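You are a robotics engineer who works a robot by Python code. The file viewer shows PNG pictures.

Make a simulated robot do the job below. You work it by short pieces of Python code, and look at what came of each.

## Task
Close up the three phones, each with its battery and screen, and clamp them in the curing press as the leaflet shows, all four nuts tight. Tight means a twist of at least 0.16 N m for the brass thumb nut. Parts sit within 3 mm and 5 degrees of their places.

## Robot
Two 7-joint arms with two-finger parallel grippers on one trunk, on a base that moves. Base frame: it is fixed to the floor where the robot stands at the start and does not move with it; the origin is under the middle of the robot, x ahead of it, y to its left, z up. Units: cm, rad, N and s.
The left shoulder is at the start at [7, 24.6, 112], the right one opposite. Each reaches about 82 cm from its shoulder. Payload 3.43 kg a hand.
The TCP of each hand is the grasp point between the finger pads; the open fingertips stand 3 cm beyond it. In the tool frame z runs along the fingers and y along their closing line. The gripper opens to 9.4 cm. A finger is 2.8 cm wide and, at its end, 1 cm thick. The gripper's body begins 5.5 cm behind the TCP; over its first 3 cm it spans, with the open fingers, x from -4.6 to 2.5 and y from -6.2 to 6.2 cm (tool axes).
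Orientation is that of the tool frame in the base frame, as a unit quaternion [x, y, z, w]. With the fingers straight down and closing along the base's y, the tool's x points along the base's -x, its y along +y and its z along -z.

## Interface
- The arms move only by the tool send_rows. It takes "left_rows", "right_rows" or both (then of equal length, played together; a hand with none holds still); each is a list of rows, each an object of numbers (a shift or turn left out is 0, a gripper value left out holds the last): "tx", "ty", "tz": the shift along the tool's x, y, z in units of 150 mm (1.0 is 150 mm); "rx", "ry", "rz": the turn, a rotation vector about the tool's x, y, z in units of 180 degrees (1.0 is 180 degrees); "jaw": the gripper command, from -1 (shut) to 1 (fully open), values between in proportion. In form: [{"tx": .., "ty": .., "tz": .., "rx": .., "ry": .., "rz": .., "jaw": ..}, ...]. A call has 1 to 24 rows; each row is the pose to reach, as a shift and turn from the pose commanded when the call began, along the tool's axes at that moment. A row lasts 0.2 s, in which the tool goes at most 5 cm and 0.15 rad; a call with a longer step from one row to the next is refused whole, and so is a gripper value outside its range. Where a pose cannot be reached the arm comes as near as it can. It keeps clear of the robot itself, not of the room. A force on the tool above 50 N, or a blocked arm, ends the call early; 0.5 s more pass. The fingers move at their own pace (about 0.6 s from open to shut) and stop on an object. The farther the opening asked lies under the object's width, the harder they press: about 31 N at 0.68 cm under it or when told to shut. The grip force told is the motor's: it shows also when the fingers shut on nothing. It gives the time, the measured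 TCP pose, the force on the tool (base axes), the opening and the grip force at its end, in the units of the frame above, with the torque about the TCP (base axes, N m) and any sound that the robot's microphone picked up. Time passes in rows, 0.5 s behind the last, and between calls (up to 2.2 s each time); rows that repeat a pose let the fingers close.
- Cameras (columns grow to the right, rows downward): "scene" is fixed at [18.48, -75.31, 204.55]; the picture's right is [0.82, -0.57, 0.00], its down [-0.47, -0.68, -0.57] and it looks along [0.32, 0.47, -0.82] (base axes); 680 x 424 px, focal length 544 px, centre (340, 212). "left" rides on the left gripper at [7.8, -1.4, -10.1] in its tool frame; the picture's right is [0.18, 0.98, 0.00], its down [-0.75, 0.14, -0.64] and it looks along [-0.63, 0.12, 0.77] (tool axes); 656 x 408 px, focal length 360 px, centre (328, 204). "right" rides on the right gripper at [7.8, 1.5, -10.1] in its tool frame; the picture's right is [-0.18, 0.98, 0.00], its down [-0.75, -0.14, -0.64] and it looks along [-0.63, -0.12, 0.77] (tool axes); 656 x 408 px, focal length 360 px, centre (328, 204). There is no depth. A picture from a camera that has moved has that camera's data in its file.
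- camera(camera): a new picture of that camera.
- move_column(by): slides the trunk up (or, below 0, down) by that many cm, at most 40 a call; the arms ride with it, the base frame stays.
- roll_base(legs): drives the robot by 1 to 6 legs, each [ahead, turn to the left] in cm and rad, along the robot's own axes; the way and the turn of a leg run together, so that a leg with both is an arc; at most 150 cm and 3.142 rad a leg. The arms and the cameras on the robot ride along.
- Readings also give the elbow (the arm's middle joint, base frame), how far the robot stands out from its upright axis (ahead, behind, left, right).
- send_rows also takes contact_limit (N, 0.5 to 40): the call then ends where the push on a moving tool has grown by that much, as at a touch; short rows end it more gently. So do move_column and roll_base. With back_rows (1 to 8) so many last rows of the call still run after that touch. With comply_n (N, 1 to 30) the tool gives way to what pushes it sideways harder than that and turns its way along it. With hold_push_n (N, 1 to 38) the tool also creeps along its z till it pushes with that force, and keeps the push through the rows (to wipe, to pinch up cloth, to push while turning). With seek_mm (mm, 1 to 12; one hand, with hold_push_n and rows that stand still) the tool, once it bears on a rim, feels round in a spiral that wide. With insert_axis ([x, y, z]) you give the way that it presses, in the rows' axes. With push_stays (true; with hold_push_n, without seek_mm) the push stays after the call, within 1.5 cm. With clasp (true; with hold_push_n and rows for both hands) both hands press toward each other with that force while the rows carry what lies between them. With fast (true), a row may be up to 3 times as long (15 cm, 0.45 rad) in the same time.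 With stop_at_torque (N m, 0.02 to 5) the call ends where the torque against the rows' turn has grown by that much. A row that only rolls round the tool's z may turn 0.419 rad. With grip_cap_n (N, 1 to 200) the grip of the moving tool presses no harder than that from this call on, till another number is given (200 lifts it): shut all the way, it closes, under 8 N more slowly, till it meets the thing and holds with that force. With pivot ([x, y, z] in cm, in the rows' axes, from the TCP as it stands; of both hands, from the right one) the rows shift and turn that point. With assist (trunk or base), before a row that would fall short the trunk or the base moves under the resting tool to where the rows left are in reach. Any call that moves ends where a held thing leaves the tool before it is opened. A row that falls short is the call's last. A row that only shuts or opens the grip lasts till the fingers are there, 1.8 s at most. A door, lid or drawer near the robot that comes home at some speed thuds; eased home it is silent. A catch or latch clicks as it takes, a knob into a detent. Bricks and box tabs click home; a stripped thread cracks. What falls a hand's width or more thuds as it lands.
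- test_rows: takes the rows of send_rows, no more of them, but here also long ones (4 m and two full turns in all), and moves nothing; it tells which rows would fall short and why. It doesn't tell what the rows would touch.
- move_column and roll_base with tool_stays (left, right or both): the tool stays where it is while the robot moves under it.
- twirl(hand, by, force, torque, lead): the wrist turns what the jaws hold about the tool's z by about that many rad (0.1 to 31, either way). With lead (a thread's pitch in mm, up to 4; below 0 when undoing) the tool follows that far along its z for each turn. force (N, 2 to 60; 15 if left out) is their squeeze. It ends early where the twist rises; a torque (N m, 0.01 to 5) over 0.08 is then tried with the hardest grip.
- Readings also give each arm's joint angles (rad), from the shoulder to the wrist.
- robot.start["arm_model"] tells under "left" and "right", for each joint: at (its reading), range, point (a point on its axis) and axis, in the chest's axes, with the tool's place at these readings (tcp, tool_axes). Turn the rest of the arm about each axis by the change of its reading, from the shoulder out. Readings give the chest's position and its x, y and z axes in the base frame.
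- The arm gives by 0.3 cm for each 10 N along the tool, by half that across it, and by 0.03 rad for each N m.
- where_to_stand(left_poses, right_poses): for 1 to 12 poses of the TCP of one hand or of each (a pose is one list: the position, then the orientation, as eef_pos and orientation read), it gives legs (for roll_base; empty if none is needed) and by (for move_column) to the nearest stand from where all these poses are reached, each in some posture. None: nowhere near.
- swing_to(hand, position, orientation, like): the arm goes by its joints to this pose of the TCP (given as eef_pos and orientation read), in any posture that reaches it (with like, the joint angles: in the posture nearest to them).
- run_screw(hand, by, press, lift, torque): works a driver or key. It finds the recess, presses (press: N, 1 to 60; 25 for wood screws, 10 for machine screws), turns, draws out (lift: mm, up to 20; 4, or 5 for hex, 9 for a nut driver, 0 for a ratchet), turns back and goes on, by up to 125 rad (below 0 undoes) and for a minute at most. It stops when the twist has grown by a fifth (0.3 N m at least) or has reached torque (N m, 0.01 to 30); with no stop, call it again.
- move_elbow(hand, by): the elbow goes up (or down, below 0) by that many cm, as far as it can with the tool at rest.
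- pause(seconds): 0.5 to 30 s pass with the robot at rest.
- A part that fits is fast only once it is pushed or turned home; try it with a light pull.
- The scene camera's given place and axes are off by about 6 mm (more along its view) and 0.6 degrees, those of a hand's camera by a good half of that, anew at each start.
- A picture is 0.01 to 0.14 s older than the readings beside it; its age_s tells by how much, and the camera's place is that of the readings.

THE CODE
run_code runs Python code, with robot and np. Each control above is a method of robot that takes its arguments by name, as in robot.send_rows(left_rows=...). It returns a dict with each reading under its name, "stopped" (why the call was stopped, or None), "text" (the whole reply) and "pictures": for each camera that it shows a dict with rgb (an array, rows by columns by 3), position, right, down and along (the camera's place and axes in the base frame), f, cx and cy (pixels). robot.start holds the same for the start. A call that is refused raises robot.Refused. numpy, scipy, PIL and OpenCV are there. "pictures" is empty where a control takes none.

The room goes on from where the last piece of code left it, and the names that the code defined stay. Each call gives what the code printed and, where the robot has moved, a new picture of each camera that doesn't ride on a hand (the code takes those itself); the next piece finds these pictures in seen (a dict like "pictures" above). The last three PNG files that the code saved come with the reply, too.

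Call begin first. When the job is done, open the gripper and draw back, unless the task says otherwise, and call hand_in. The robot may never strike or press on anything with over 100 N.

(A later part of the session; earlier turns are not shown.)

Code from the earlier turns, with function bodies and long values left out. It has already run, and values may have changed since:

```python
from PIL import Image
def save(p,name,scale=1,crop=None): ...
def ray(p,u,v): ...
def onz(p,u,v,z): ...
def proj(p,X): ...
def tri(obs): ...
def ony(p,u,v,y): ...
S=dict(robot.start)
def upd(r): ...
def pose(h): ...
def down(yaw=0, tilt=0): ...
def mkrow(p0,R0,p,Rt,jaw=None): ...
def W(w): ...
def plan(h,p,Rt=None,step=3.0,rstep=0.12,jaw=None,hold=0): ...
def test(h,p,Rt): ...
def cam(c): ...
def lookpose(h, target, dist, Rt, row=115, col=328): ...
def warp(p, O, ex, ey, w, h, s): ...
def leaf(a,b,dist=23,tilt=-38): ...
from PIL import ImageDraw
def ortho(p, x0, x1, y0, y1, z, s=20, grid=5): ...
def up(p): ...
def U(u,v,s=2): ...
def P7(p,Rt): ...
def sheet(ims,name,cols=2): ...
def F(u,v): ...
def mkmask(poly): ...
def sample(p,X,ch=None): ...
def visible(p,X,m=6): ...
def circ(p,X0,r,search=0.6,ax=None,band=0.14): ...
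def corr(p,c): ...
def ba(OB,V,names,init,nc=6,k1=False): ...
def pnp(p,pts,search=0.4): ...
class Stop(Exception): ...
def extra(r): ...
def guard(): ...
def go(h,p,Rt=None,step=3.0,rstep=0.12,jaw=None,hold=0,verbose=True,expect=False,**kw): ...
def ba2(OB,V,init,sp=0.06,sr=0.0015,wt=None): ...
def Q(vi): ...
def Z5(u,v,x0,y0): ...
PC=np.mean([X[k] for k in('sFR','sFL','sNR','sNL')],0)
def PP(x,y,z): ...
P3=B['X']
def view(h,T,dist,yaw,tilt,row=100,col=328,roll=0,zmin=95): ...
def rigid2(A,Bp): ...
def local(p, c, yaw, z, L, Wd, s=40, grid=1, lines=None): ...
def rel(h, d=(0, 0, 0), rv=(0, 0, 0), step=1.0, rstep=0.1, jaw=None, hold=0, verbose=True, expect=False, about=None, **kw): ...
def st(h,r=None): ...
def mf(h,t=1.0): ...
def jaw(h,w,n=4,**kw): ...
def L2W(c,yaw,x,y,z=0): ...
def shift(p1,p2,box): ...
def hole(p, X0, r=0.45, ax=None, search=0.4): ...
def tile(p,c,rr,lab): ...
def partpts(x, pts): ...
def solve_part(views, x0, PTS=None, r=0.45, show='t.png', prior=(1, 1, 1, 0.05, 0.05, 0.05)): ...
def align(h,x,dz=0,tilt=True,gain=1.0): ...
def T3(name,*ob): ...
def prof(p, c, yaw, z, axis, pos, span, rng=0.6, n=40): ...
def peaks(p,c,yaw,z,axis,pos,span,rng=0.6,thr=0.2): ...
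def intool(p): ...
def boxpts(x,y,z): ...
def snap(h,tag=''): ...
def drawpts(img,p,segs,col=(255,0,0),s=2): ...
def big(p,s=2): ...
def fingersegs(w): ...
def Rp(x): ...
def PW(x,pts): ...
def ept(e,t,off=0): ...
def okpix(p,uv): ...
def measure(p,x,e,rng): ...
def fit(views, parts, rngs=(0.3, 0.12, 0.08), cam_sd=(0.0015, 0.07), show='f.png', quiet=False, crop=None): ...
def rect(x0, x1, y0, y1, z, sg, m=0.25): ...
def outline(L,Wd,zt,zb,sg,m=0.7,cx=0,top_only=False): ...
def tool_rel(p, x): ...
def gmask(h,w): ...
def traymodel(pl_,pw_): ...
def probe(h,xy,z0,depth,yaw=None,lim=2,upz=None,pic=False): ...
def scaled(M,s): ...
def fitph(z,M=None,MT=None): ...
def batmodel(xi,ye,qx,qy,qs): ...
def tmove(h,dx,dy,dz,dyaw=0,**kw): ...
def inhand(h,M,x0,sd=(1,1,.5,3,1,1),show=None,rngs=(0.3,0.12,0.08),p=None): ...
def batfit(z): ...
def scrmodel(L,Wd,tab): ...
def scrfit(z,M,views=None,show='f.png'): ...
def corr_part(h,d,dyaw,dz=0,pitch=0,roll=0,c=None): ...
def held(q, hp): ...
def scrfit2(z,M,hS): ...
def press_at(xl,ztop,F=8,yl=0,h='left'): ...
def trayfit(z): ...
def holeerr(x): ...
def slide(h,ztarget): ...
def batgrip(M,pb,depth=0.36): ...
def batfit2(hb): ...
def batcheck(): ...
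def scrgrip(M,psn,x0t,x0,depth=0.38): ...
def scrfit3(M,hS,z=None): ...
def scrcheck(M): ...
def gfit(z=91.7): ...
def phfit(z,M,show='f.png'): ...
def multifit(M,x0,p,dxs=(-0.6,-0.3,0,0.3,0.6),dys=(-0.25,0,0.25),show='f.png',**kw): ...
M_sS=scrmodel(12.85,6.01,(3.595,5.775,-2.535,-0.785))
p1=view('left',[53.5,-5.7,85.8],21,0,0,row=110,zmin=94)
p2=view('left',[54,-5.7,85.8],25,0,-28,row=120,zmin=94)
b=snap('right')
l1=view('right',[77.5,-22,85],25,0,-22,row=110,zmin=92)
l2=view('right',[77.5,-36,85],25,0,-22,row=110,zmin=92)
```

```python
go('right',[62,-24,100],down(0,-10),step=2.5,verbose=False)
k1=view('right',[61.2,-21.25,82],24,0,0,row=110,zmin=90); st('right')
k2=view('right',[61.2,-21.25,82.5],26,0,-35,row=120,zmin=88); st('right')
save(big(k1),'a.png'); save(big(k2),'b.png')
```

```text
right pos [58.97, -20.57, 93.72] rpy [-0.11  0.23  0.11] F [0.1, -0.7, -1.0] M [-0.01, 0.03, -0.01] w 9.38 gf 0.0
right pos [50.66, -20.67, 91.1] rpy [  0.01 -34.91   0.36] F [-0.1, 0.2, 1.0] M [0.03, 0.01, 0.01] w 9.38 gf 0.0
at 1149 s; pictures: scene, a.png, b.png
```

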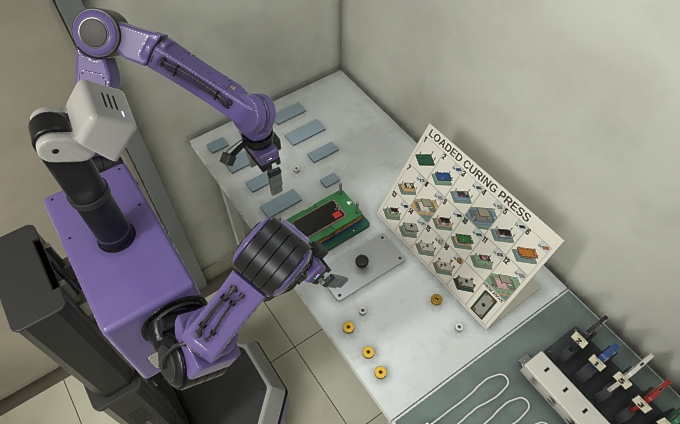

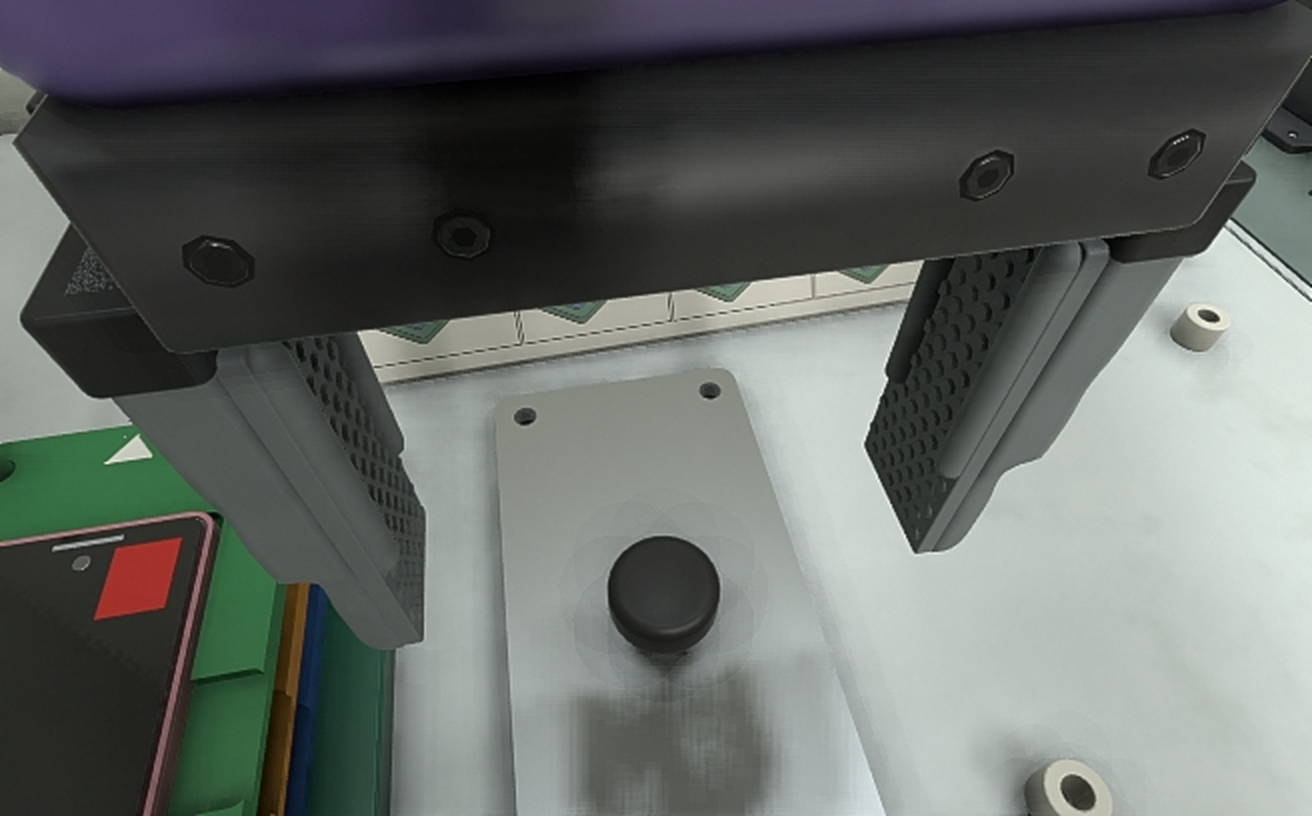

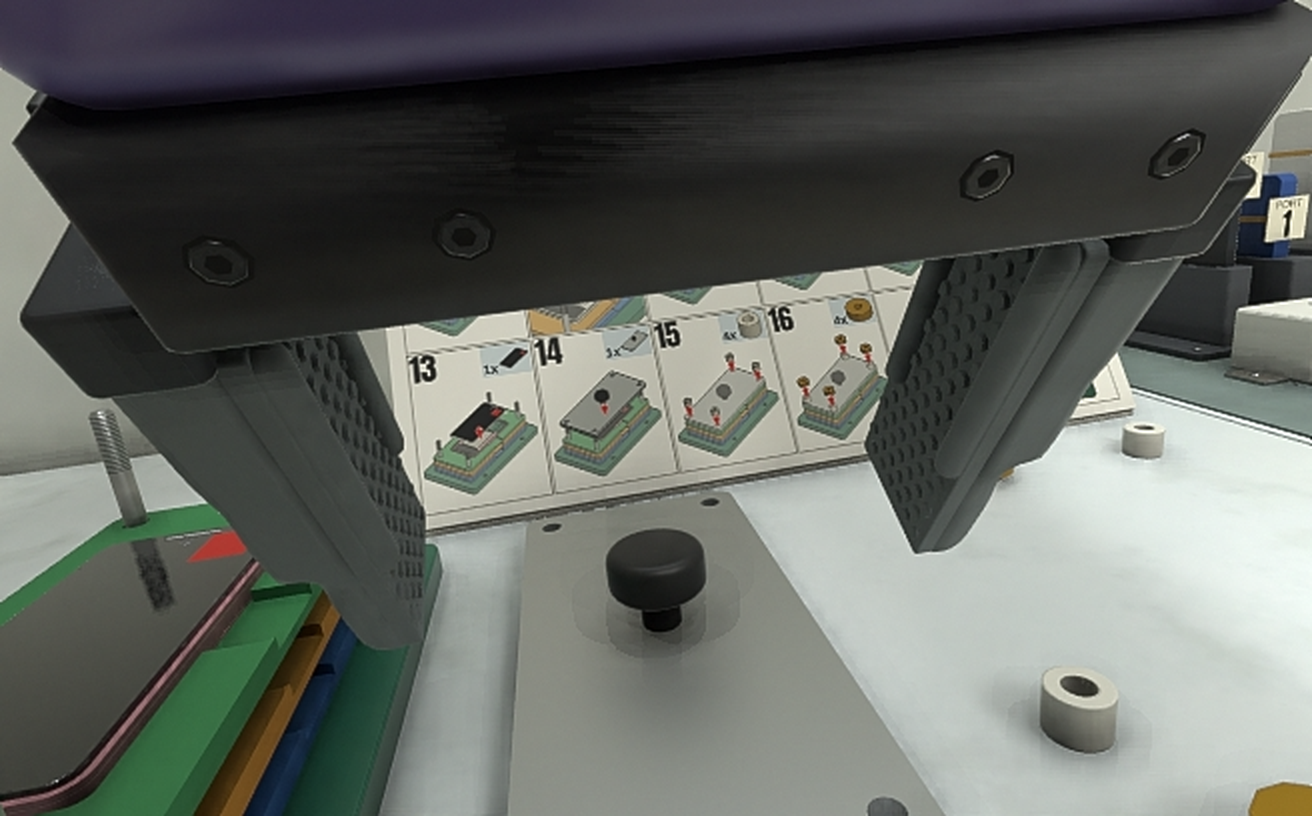

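```python
KC=np.mean([P3[k] for k in('hNL','hNR','hFL','hFR')],0); print(KC)
im=big(k2,4); 
I=Image.fromarray(im); dr=ImageDraw.Draw(I)
def draw3(dr,p,pts,s,col):
    uv=proj(p,pts); xy=[((655.5-u)*s,(407.5-v)*s) for u,v in uv]; dr.line(xy,fill=col)
th=np.linspace(0,2*np.pi,60)
for z,r_,col in((81.25,0.65,'red'),(82.85,1.6,'yellow'),(84.25,1.6,'cyan')): draw3(dr,k2,np.c_[KC[0]+r_*np.cos(th),KC[1]+r_*np.sin(th),z+0*th],4,col)
I.crop((1100,950,1550,1350)).resize((900,800)).save('b.png')
go('right',[52,-26,100],down(20,-15),step=2.5,verbose=False)
go('right',[52,-42,104],down(100,-6),step=2.5)
go('left',[58,-8,101],down(-45),step=2.5,verbose=False)
go('left',[KC[0],KC[1],98],down(-90.3),step=2.5,jaw=W(5.0)); print(S['left_elbow'],S['left_joint angles'])
go('left',[KC[0],KC[1],89],down(-90.3),step=1.5,hold=3,contact_limit=4)
a=snap('left'); save(big(a),'a.png')
for k in('hNL','hNR','hFL','hFR'):
    if okpix(a,proj(a,P3[k]+np.array([[0.6,0,0],[-0.6,0,0],[0,0.6,0],[0,-0.6,0]]))): print(k,circ(a,P3[k],0.44,0.3)[0]-P3[k])
```

```text
[ 61.195 -21.245  81.252]
right pos [51.92, -41.9, 104.14] rpy [ 0.27 -6.37 99.82] F [0.4, 0.5, 0.4] M [-0.03, -0.01, 0.0] w 9.38 gf 0.0
left pos [61.38, -21.5, 97.86] rpy [  0.08   0.08 -90.16] F [-0.3, 0.0, -0.6] M [0.02, 0.0, 0.0] w 6.03 gf 0.4
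[42.53, 5.79, 119.68] [1.913, -0.284, 1.176, 0.855, -0.468, -1.737, -0.002]
left pos [61.06, -21.11, 89.25] rpy [ -0.     0.16 -90.32] F [-0.8, -0.6, 0.1] M [-0.04, -0.02, -0.02] w 4.95 gf 0.0
hNR [-0.053  0.078  0.   ]
hFL [-0.007  0.07   0.   ]
at 1163 s; pictures: scene, b.png, a.png
```

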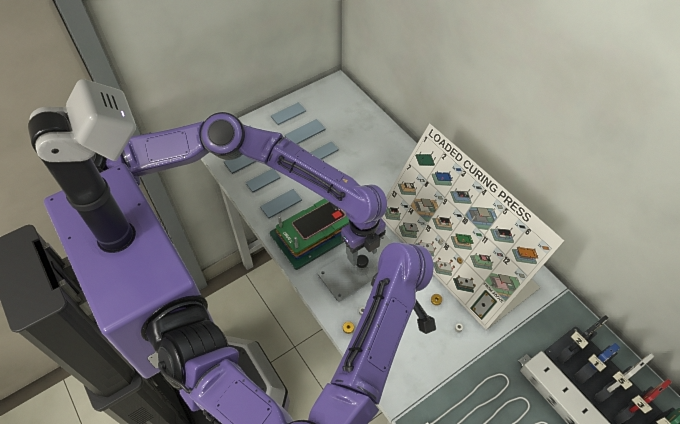

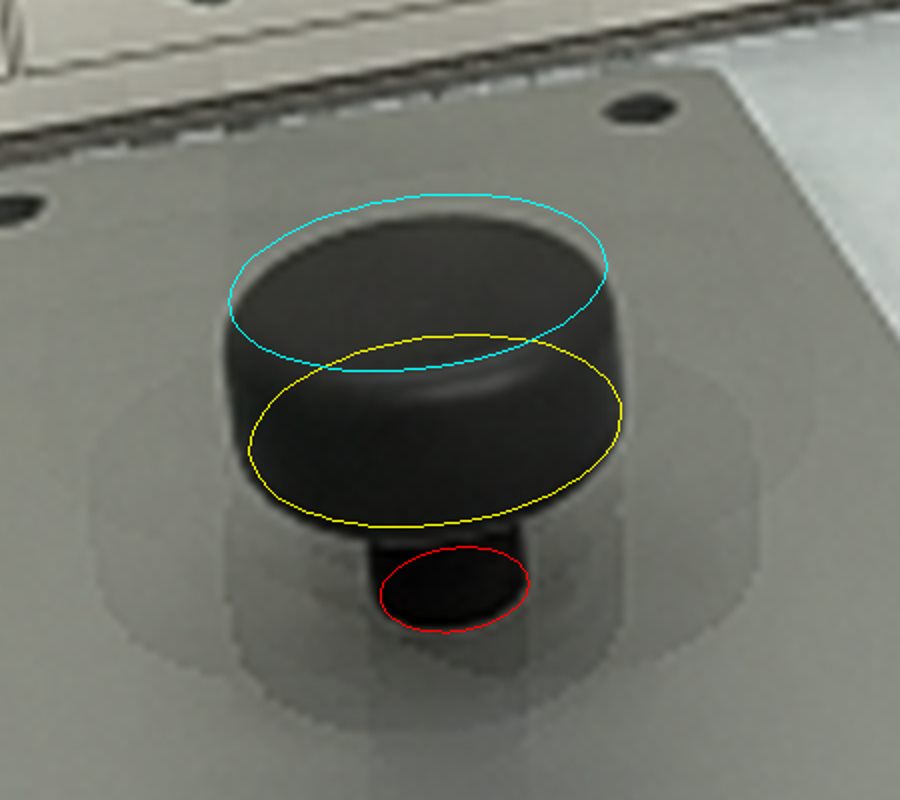

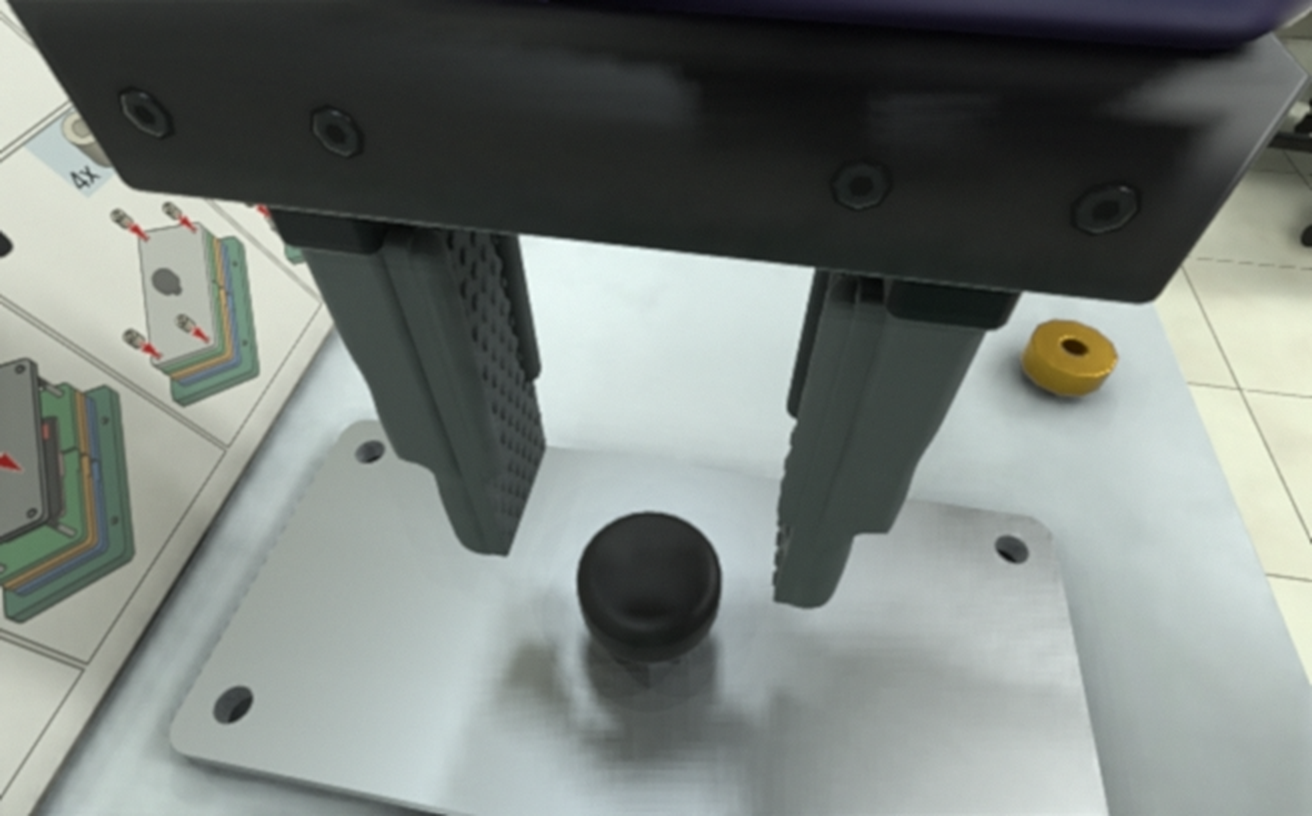

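```python
rel('left',(0.05,-0.06,-4.4),step=0.4,contact_limit=3,hold=2)
jaw('left',3.8,n=3,grip_cap_n=200); jaw('left',0,n=6); print(mf('left',0.7))
a0=snap('left')
rel('left',(0,0,1.2),step=0.15,hold=2); print(mf('left',2),S['left_moment'])
a=snap('left'); sheet([big(a0)[230:],big(a)[230:]],'a.png',1)
```

```text
left pos [61.22, -21.4, 84.92] rpy [ -0.     0.16 -90.32] F [-0.8, -0.1, 0.6] M [0.02, -0.01, 0.0] w 4.95 gf 0.1
left pos [61.23, -21.42, 84.89] rpy [ -0.     0.16 -90.32] F [0.3, 0.4, -0.1] M [-0.01, 0.02, -0.04] w 3.76 gf 0.2
left pos [61.08, -21.32, 84.77] rpy [ -0.     0.16 -90.32] F [0.4, 0.7, 0.3] M [0.2, 0.03, -0.03] w 3.31 gf 31.0
[-0.31  0.12  0.51]
left pos [61.21, -21.42, 85.93] rpy [ -0.     0.16 -90.32] F [0.0, 0.4, -5.4] M [-0.01, -0.01, -0.02] w 3.27 gf 30.9
[-0.02  0.11 -4.75] [0.01, 0.0, -0.01]
at 1174 s; pictures: scene, a.png
```

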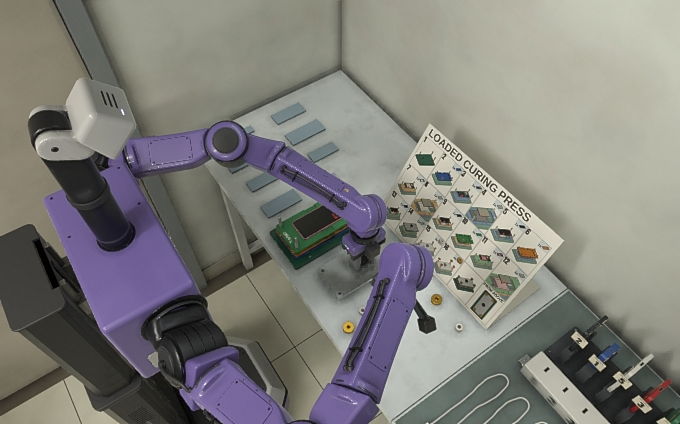

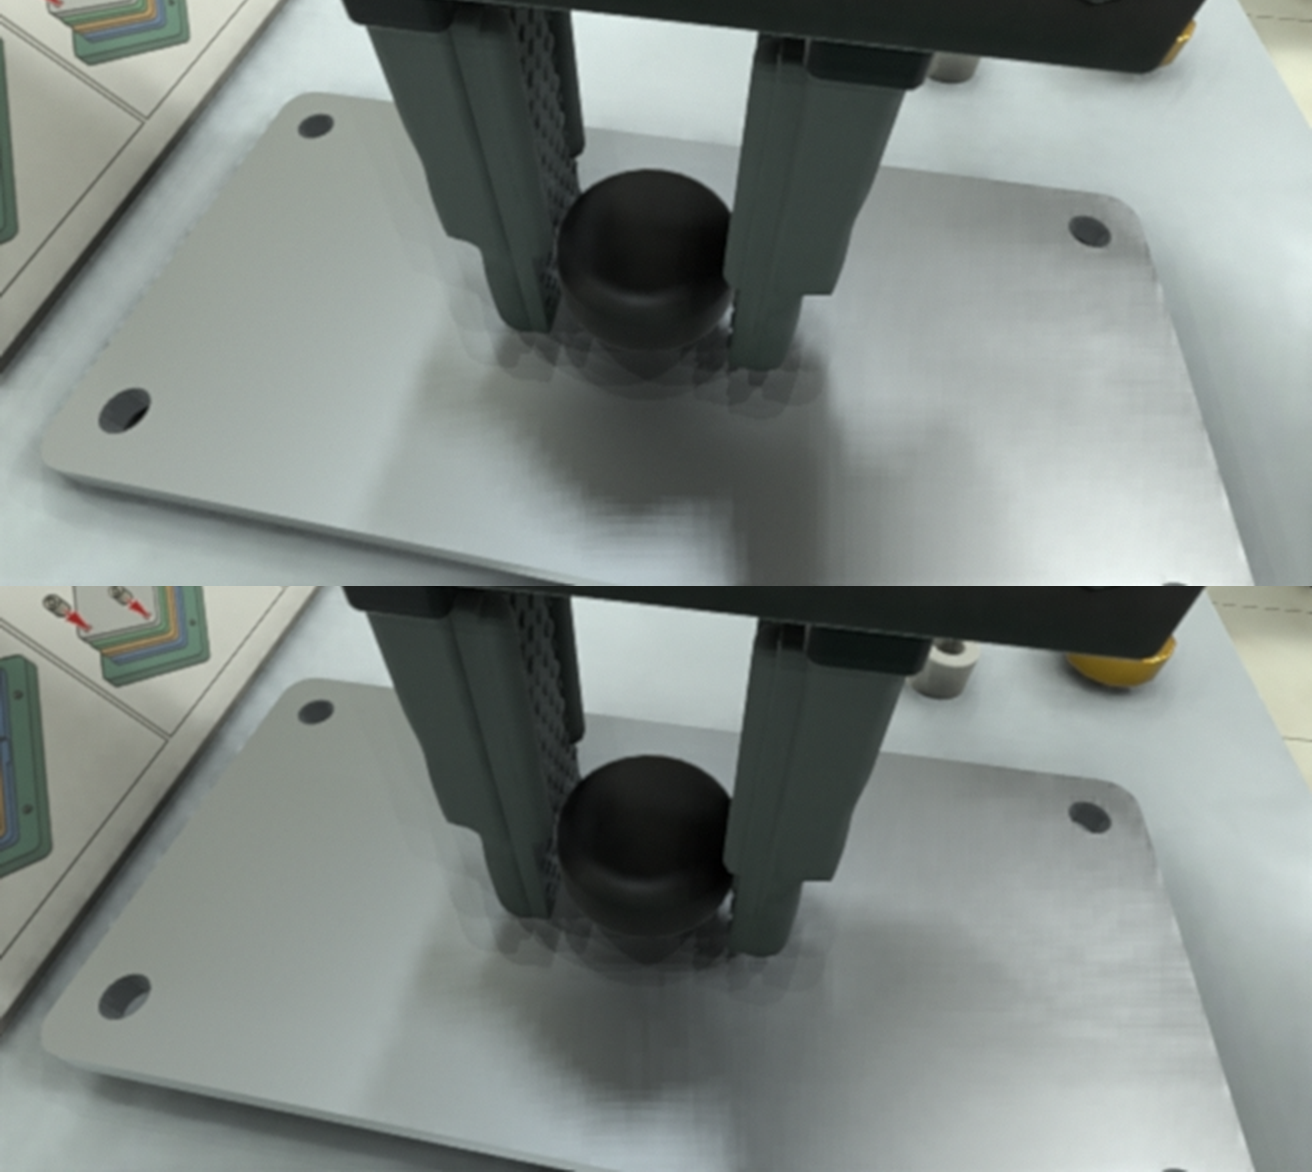

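```python
go('left',[61.0,-21.3,90],down(-90.3),step=1.0,verbose=False)
go('left',[60.5,-21.3,97.3],down(-90.3),step=1.2)
go('left',[PC[0],PC[1],97.3],down(-89.6),step=1.2,hold=2)
go('right',[58,-30,106],down(100,-6),jaw=-1,step=2.5,verbose=False)
go('right',[58.0,-19.5,106],down(100,-4),jaw=-1,step=1.5,hold=2,contact_limit=4)
go('left',[PC[0],PC[1],95.6],down(-89.6),step=0.4,hold=3,contact_limit=3)
a=snap('left'); b=snap('right'); sheet([big(a)[200:],big(b)[200:]],'a.png',1)
```

```text
left pos [60.61, -21.26, 97.26] rpy [  0.08  -0.57 -90.24] F [-0.2, 0.1, -4.7] M [-0.03, 0.02, 0.02] w 3.27 gf 31.5
left pos [58.27, -5.68, 97.33] rpy [  0.     0.32 -89.76] F [-0.1, -0.2, -4.4] M [0.0, -0.02, 0.0] w 3.27 gf 31.3
right pos [58.02, -19.62, 105.85] rpy [  0.18  -4.33 100.22] F [0.4, 0.2, -0.3] M [0.0, 0.0, -0.01] w 0.0 gf 24.3
left pos [58.68, -5.65, 95.72] rpy [  0.     0.32 -89.76] F [0.8, -0.9, -5.3] M [-0.02, 0.03, -0.06] w 3.27 gf 31.1
at 1190 s; pictures: scene, a.png
```

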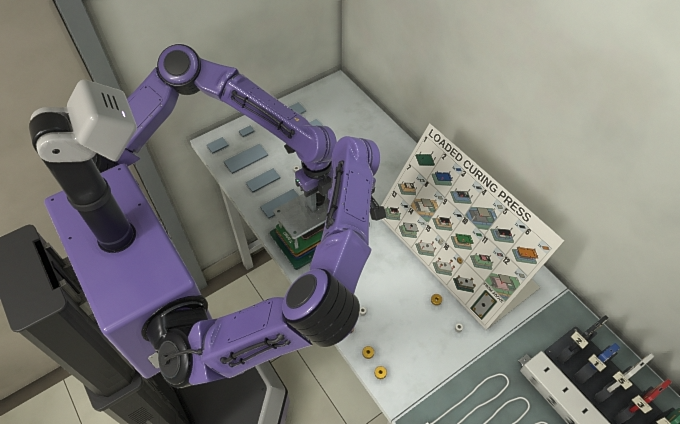

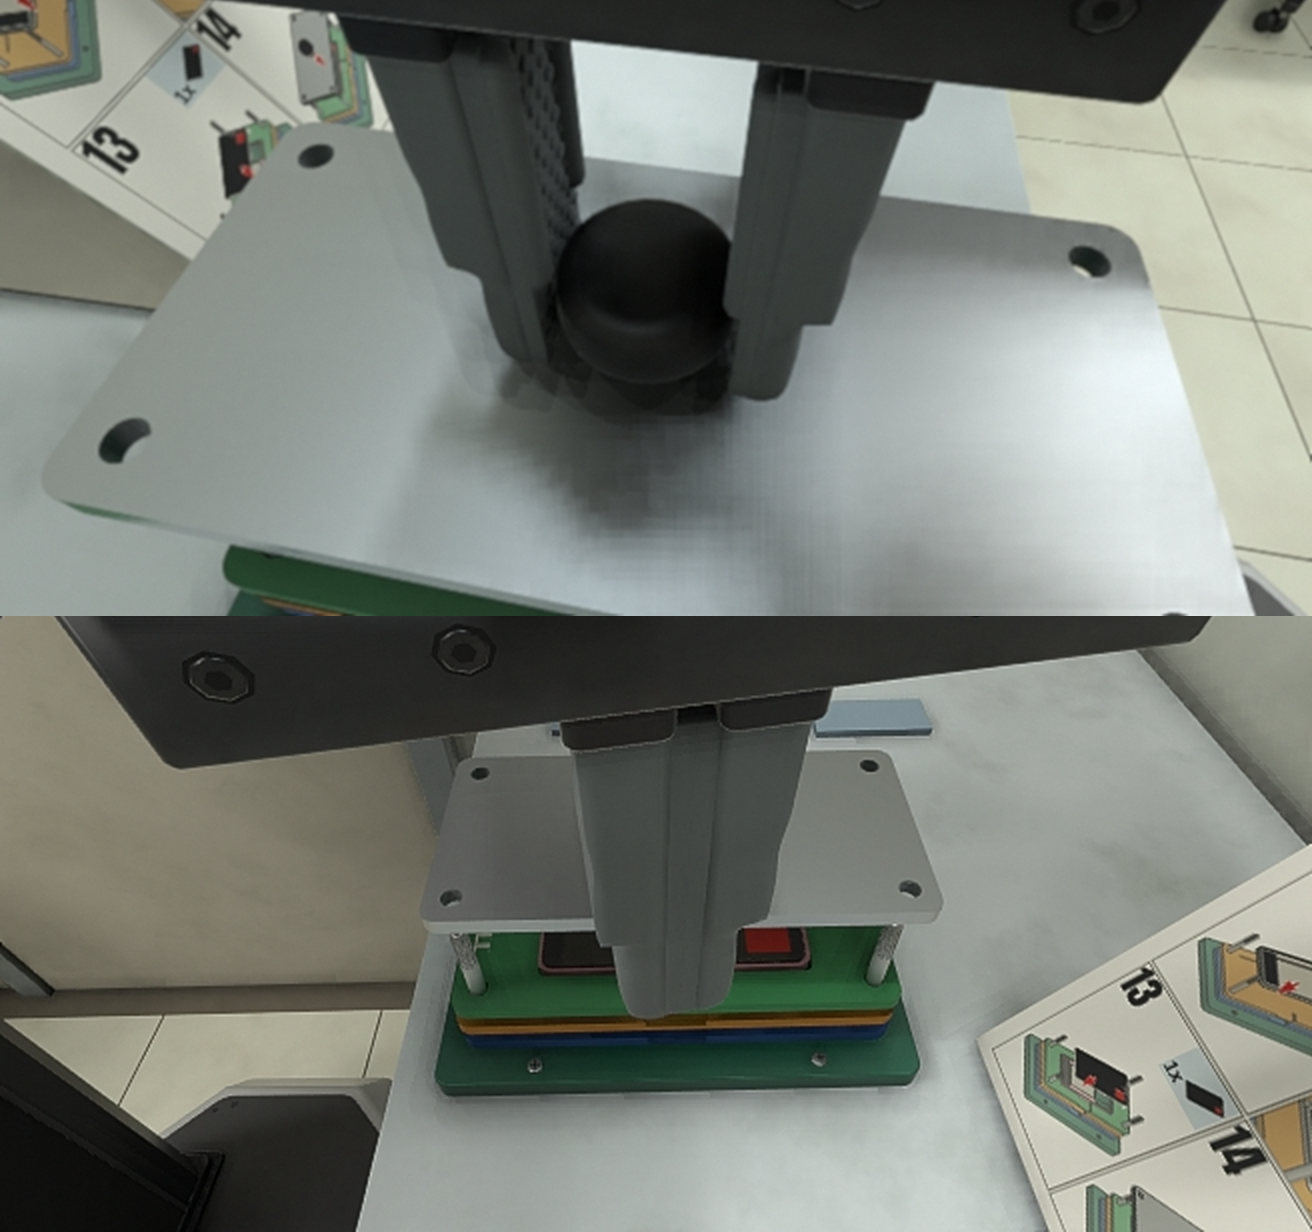

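```python
def pfit(z):
    a=snap('left'); b=snap('right')
    x=solve_part([(b,['sNR','sFR'],['NR','FR','FL','NL']),(a,[],['FL','FR','NR'])],[0,0,z,0,0,0]); print('holeerr',holeerr(x)); return x
x=pfit(92.1)
```

```text
pose [ 0.172  0.135 92.178] deg [ 0.03  0.02 -0.17] sd [0.028 0.036 0.052] [0.17 0.11 0.09] maxres 0.23
 cam d [[0.01, 0.03, 0.01], [-0.01, 0.07, -0.0]]  holes {'NL': [0.18, 0.16, 92.18], 'NR': [0.16, 0.16, 92.18], 'FL': [0.18, 0.11, 92.18], 'FR': [0.16, 0.11, 92.17]}
holeerr 0.24482442190484616
at 1190 s; pictures: t.png
```

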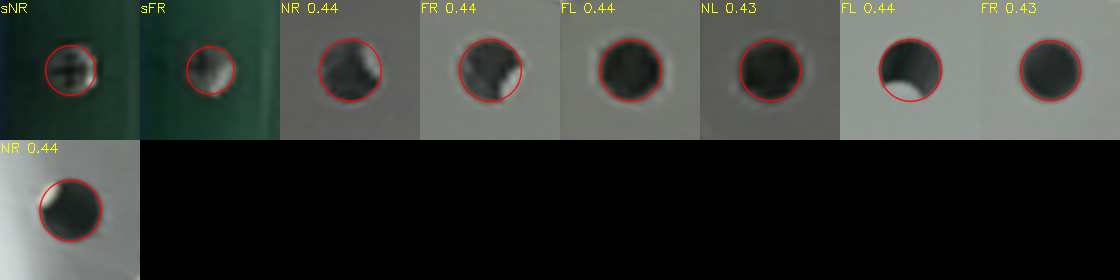

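```python
align('left',x,dz=-0.85,tilt=False,gain=0.7); x=pfit(91.35)
for i in range(5):
    if holeerr(x)<0.075: break
    align('left',x,dz=0,tilt=False,gain=0.45); x=pfit(91.35)
a=snap('left'); b=snap('right'); save(big(b,3)[500:1100,500:1550],'a.png')
```

```text
left pos [58.51, -5.71, 94.69] rpy [ -0.24  -0.24 -89.35] F [-0.1, -0.1, -4.2] M [-0.01, -0.02, 0.02] w 3.27 gf 31.2
pose [ 0.032  0.05  91.326] deg [-0.38  0.21  0.21] sd [0.028 0.036 0.052] [0.17 0.11 0.09] maxres 0.27
 cam d [[0.02, 0.03, 0.01], [0.06, 0.05, -0.06]]  holes {'NL': [0.02, 0.02, 91.34], 'NR': [0.05, 0.02, 91.39], 'FL': [0.02, 0.08, 91.27], 'FR': [0.05, 0.08, 91.32]}
holeerr 0.09522539858453118
left pos [58.52, -5.71, 94.69] rpy [ -0.24  -0.24 -89.35] F [-0.3, -0.7, -5.8] M [-0.01, 0.01, 0.03] w 3.27 gf 30.6
pose [ 0.04   0.048 91.333] deg [-0.36  0.21  0.22] sd [0.028 0.036 0.052] [0.17 0.11 0.09] maxres 0.29
 cam d [[0.02, 0.03, 0.0], [0.06, 0.05, -0.05]]  holes {'NL': [0.03, 0.01, 91.34], 'NR': [0.06, 0.01, 91.39], 'FL': [0.03, 0.08, 91.27], 'FR': [0.05, 0.08, 91.32]}
holeerr 0.099666589716331
left pos [58.56, -5.73, 94.83] rpy [ -0.24  -0.24 -89.35] F [0.0, 0.4, -5.4] M [0.03, 0.0, 0.0] w 3.27 gf 30.8
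pose [-0.036  0.045 91.332] deg [-0.39  0.26  0.27] sd [0.029 0.036 0.053] [0.17 0.11 0.09] maxres 0.36
 cam d [[0.0, 0.03, 0.02], [-0.09, 0.05, -0.08]]  holes {'NL': [-0.05, -0.0, 91.35], 'NR': [-0.02, 0.0, 91.4], 'FL': [-0.05, 0.09, 91.26], 'FR': [-0.02, 0.09, 91.31]}
holeerr 0.10415958151187016
left pos [58.61, -5.74, 94.85] rpy [ -0.16   0.32 -89.84] F [-0.7, 0.3, -4.4] M [-0.02, 0.01, -0.02] w 3.27 gf 31.1
pose [ 0.028  0.019 91.391] deg [ 0.02  0.02 -0.25] sd [0.028 0.035 0.051] [0.17 0.11 0.09] maxres 0.26
 cam d [[0.01, 0.04, -0.02], [-0.03, 0.02, -0.02]]  holes {'NL': [0.04, 0.06, 91.4], 'NR': [0.01, 0.06, 91.39], 'FL': [0.04, -0.02, 91.39], 'FR': [0.01, -0.02, 91.39]}
holeerr 0.07445624814608848
at 1194 s; pictures: scene, t.png, a.png
```

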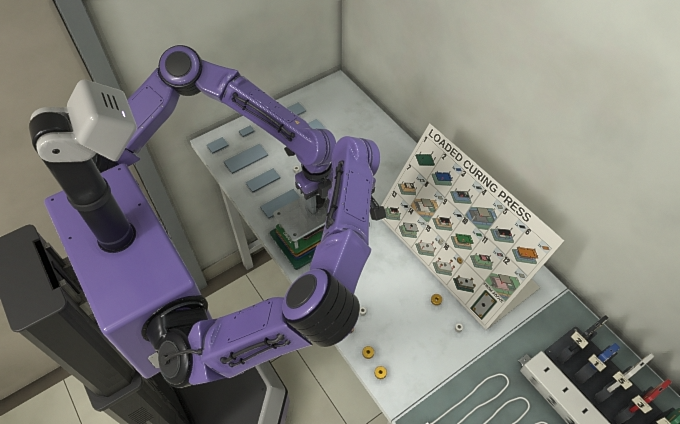

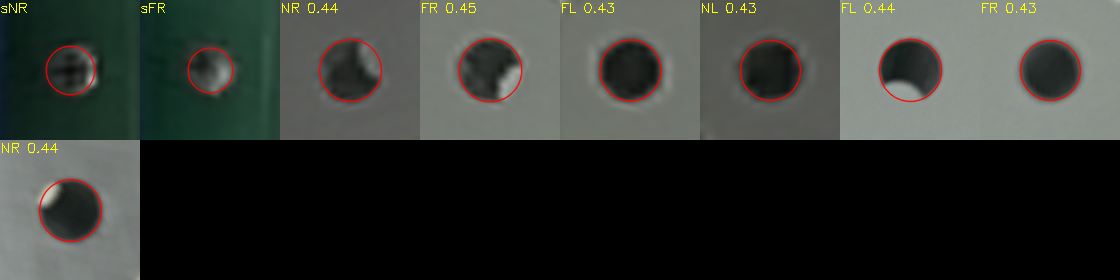

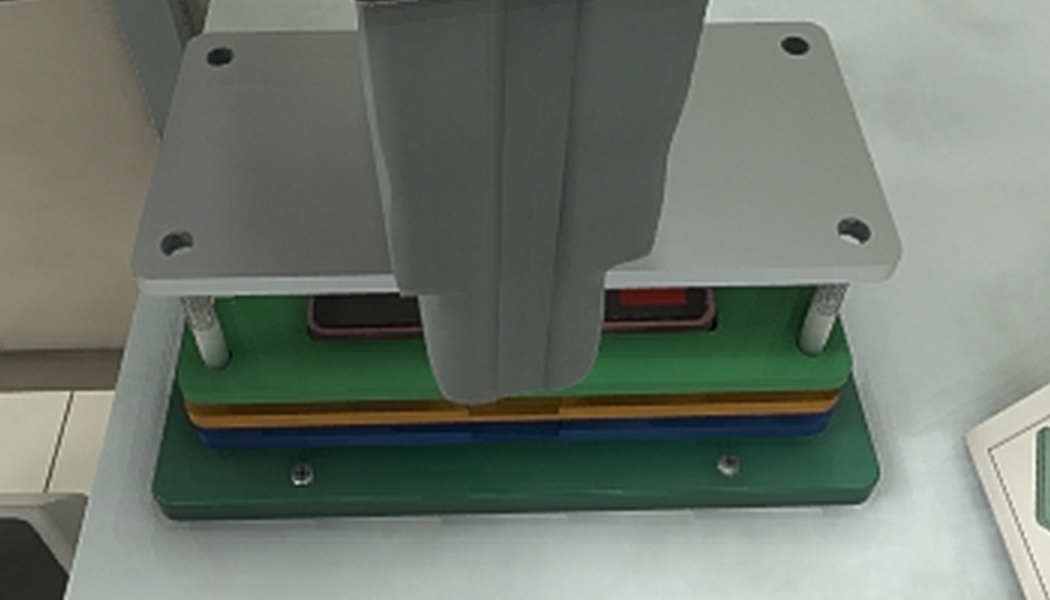

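```python
r=rel('left',(0,0,-1.7),step=0.08,contact_limit=2,expect=True); print(mf('left',0.5),S['left_moment'])
a=snap('left'); b=snap('right'); sheet([big(a)[200:],big(b)[200:]],'a.png',1)
```

```text
['stopped in row 10 (left hand): the force on the tool changed by as much as was asked; the commanded pose now l']
left pos [58.55, -5.77, 94.17] rpy [ -0.16   0.16 -89.84] F [0.2, -0.3, -5.4] M [0.0, -0.05, 0.01] w 3.27 gf 30.7
[ 0.18 -0.05 -4.85] [-0.01, 0.0, -0.01]
at 1197 s; pictures: scene, a.png
```

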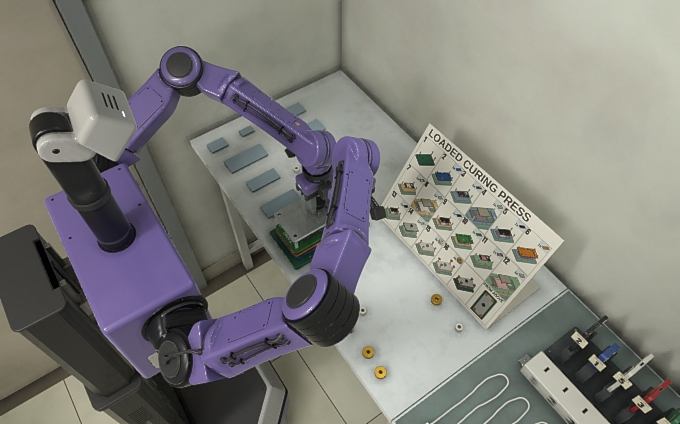

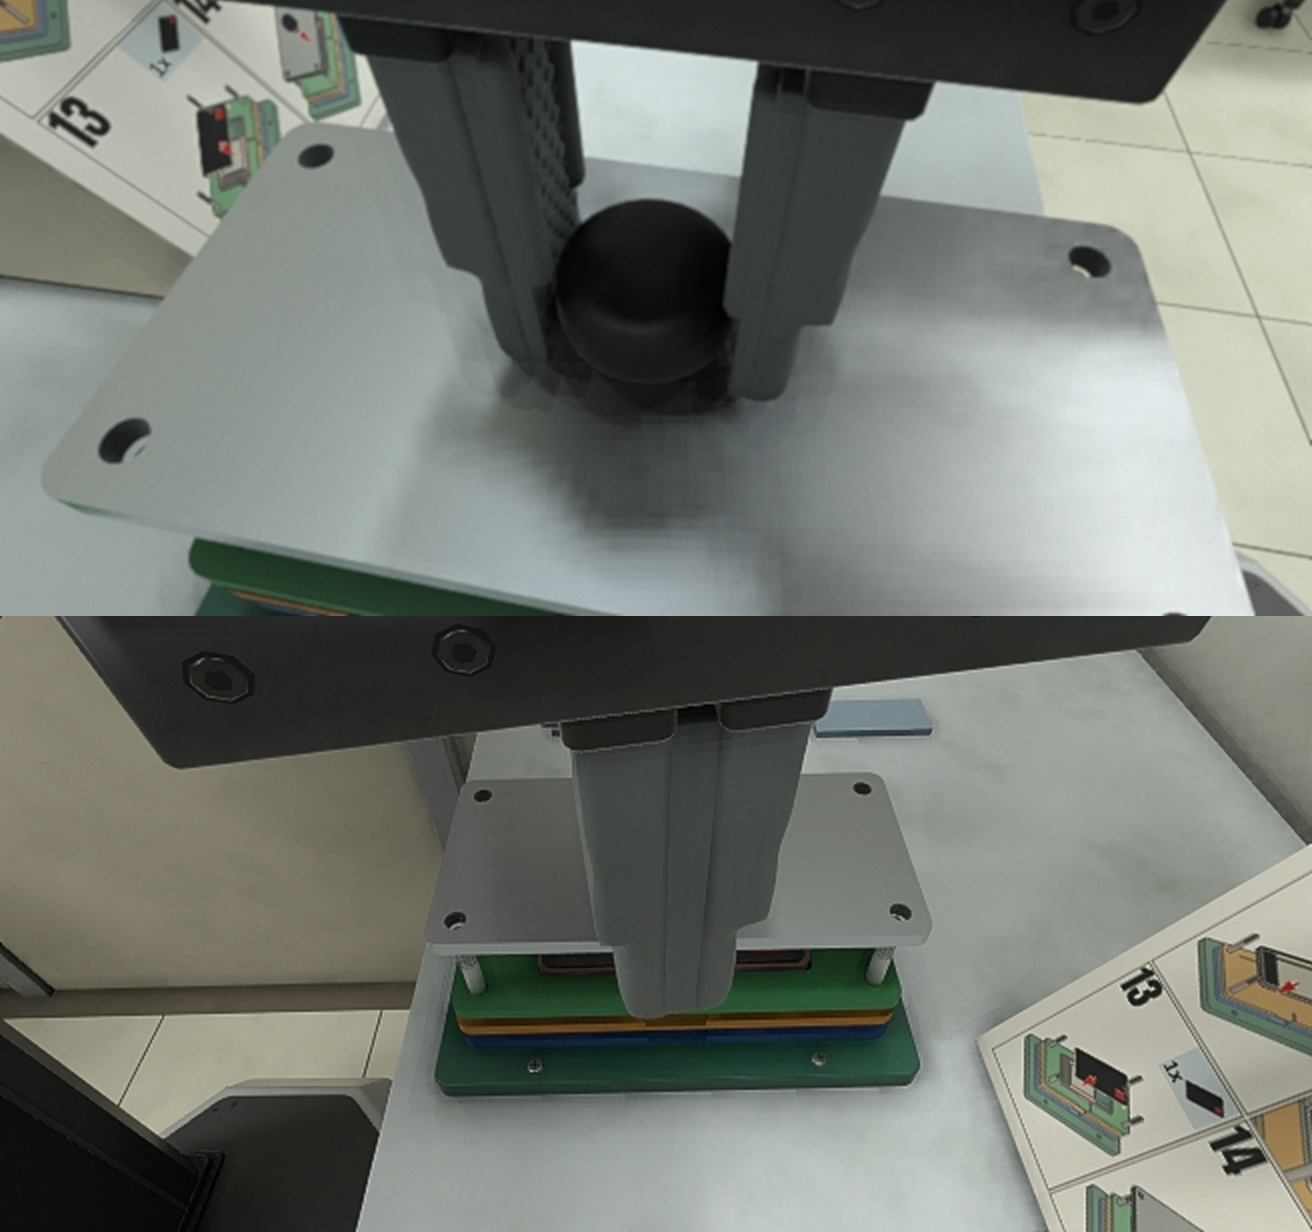

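```python
x=pfit(90.7)
r=rel('left',(0,0,-1.1),step=0.05,contact_limit=3.5,expect=True); print(mf('left',0.5),S['left_moment'])
a=snap('left'); b=snap('right'); sheet([big(a)[200:],big(b)[200:]],'a.png',1)
```

```text
pose [ 0.08   0.    90.782] deg [ 0.06  0.12 -0.12] sd [0.029 0.035 0.053] [0.18 0.11 0.09] maxres 0.35
 cam d [[-0.0, 0.02, 0.01], [-0.05, 0.04, -0.13]]  holes {'NL': [0.09, 0.02, 90.81], 'NR': [0.07, 0.02, 90.8], 'FL': [0.09, -0.02, 90.77], 'FR': [0.07, -0.02, 90.76]}
holeerr 0.08968315744050528
left pos [58.51, -5.79, 93.23] rpy [ -0.16   0.32 -89.84] F [-0.5, -0.3, -4.9] M [-0.02, 0.02, 0.02] w 3.27 gf 31.4
[-0.86 -0.02 -4.23] [-0.02, 0.02, 0.05]
at 1202 s; pictures: scene, t.png, a.png
```

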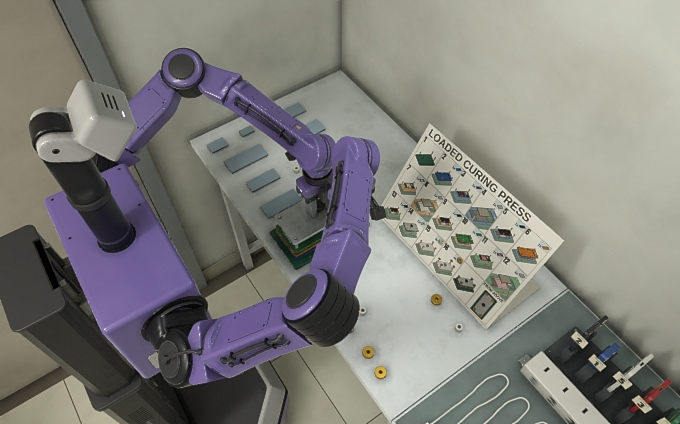

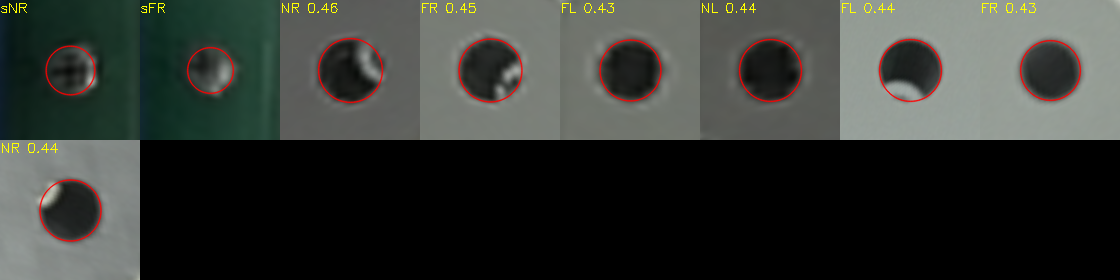

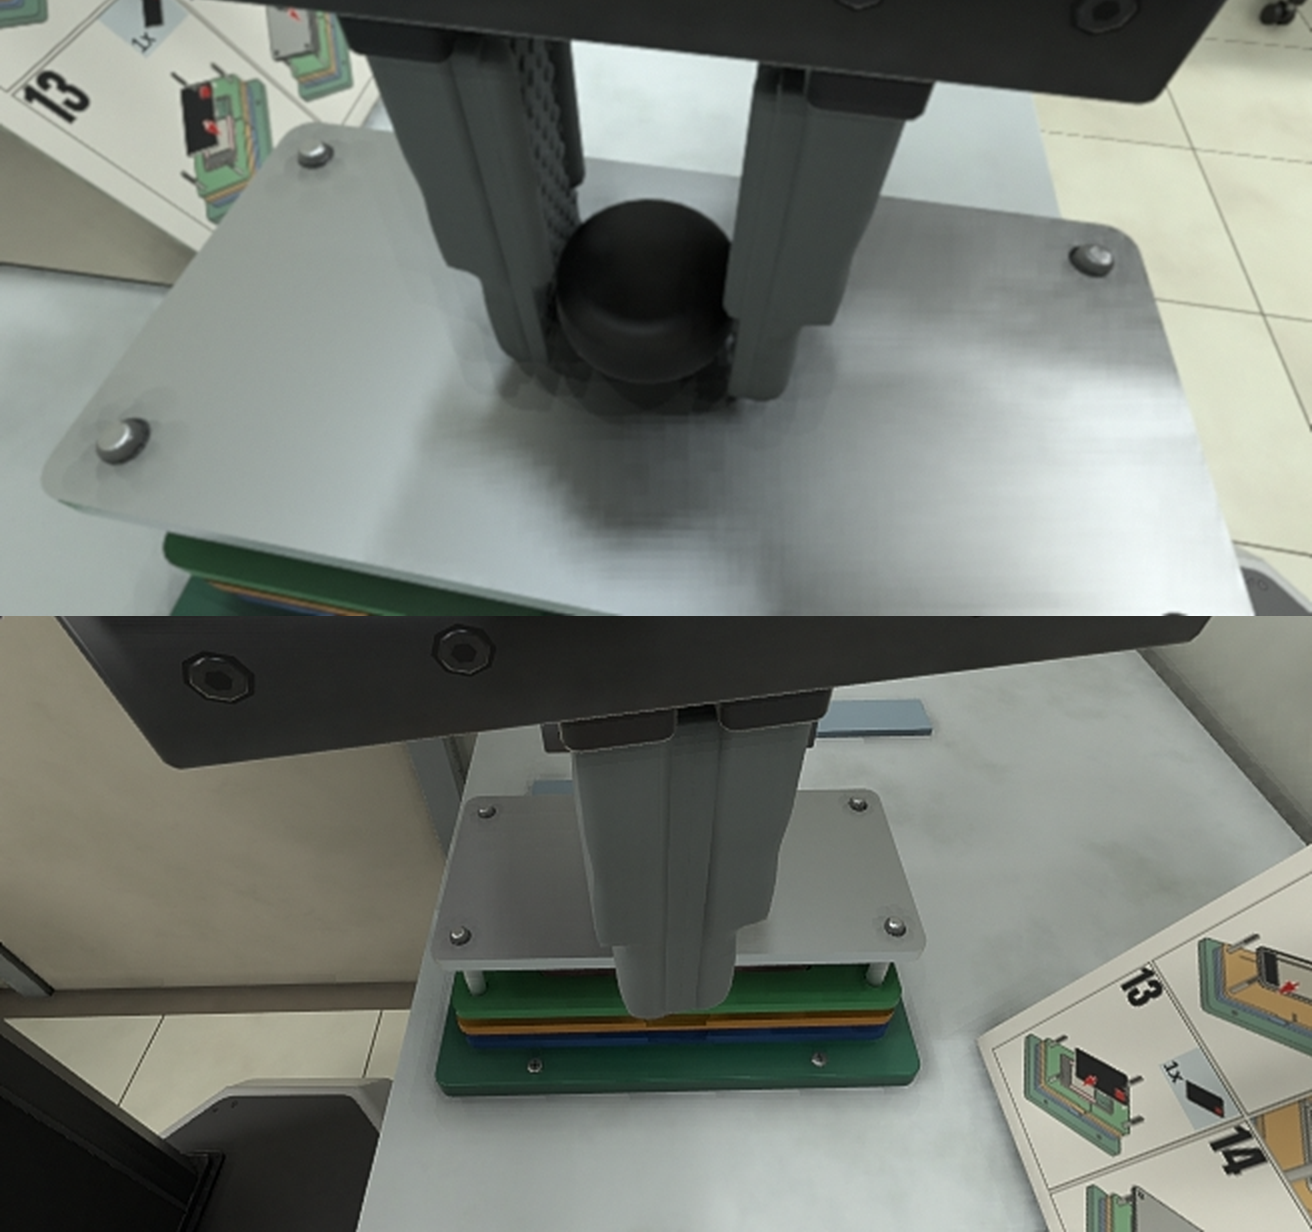

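```python
rel('left',(-0.03,0,-2.2),step=0.15,contact_limit=4,expect=True); print(mf('left',0.5),S['left_moment'])
r=rel('left',(0,0,-1.0),step=0.05,contact_limit=5,expect=True); print(mf('left',0.7),S['left_moment'])
a=snap('left'); b=snap('right'); sheet([big(a)[200:],big(b)[200:]],'a.png',1)
```

```text
left pos [58.67, -5.91, 90.99] rpy [ -0.16   0.32 -89.84] F [0.2, 0.0, -4.9] M [-0.02, 0.0, 0.03] w 3.27 gf 31.2
[-0.2   0.62 -4.36] [-0.02, 0.01, 0.05]
['stopped in row 18 (left hand): the force on the tool changed by as much as was asked; the commanded pose now l']
left pos [58.54, -5.73, 90.42] rpy [  0.     0.16 -89.84] F [-0.3, -1.4, -1.6] M [-0.06, -0.04, -0.02] w 3.27 gf 30.7
[ 0.69 -0.65 -2.45] [-0.06, -0.11, 0.03]
at 1211 s; pictures: scene, a.png
```

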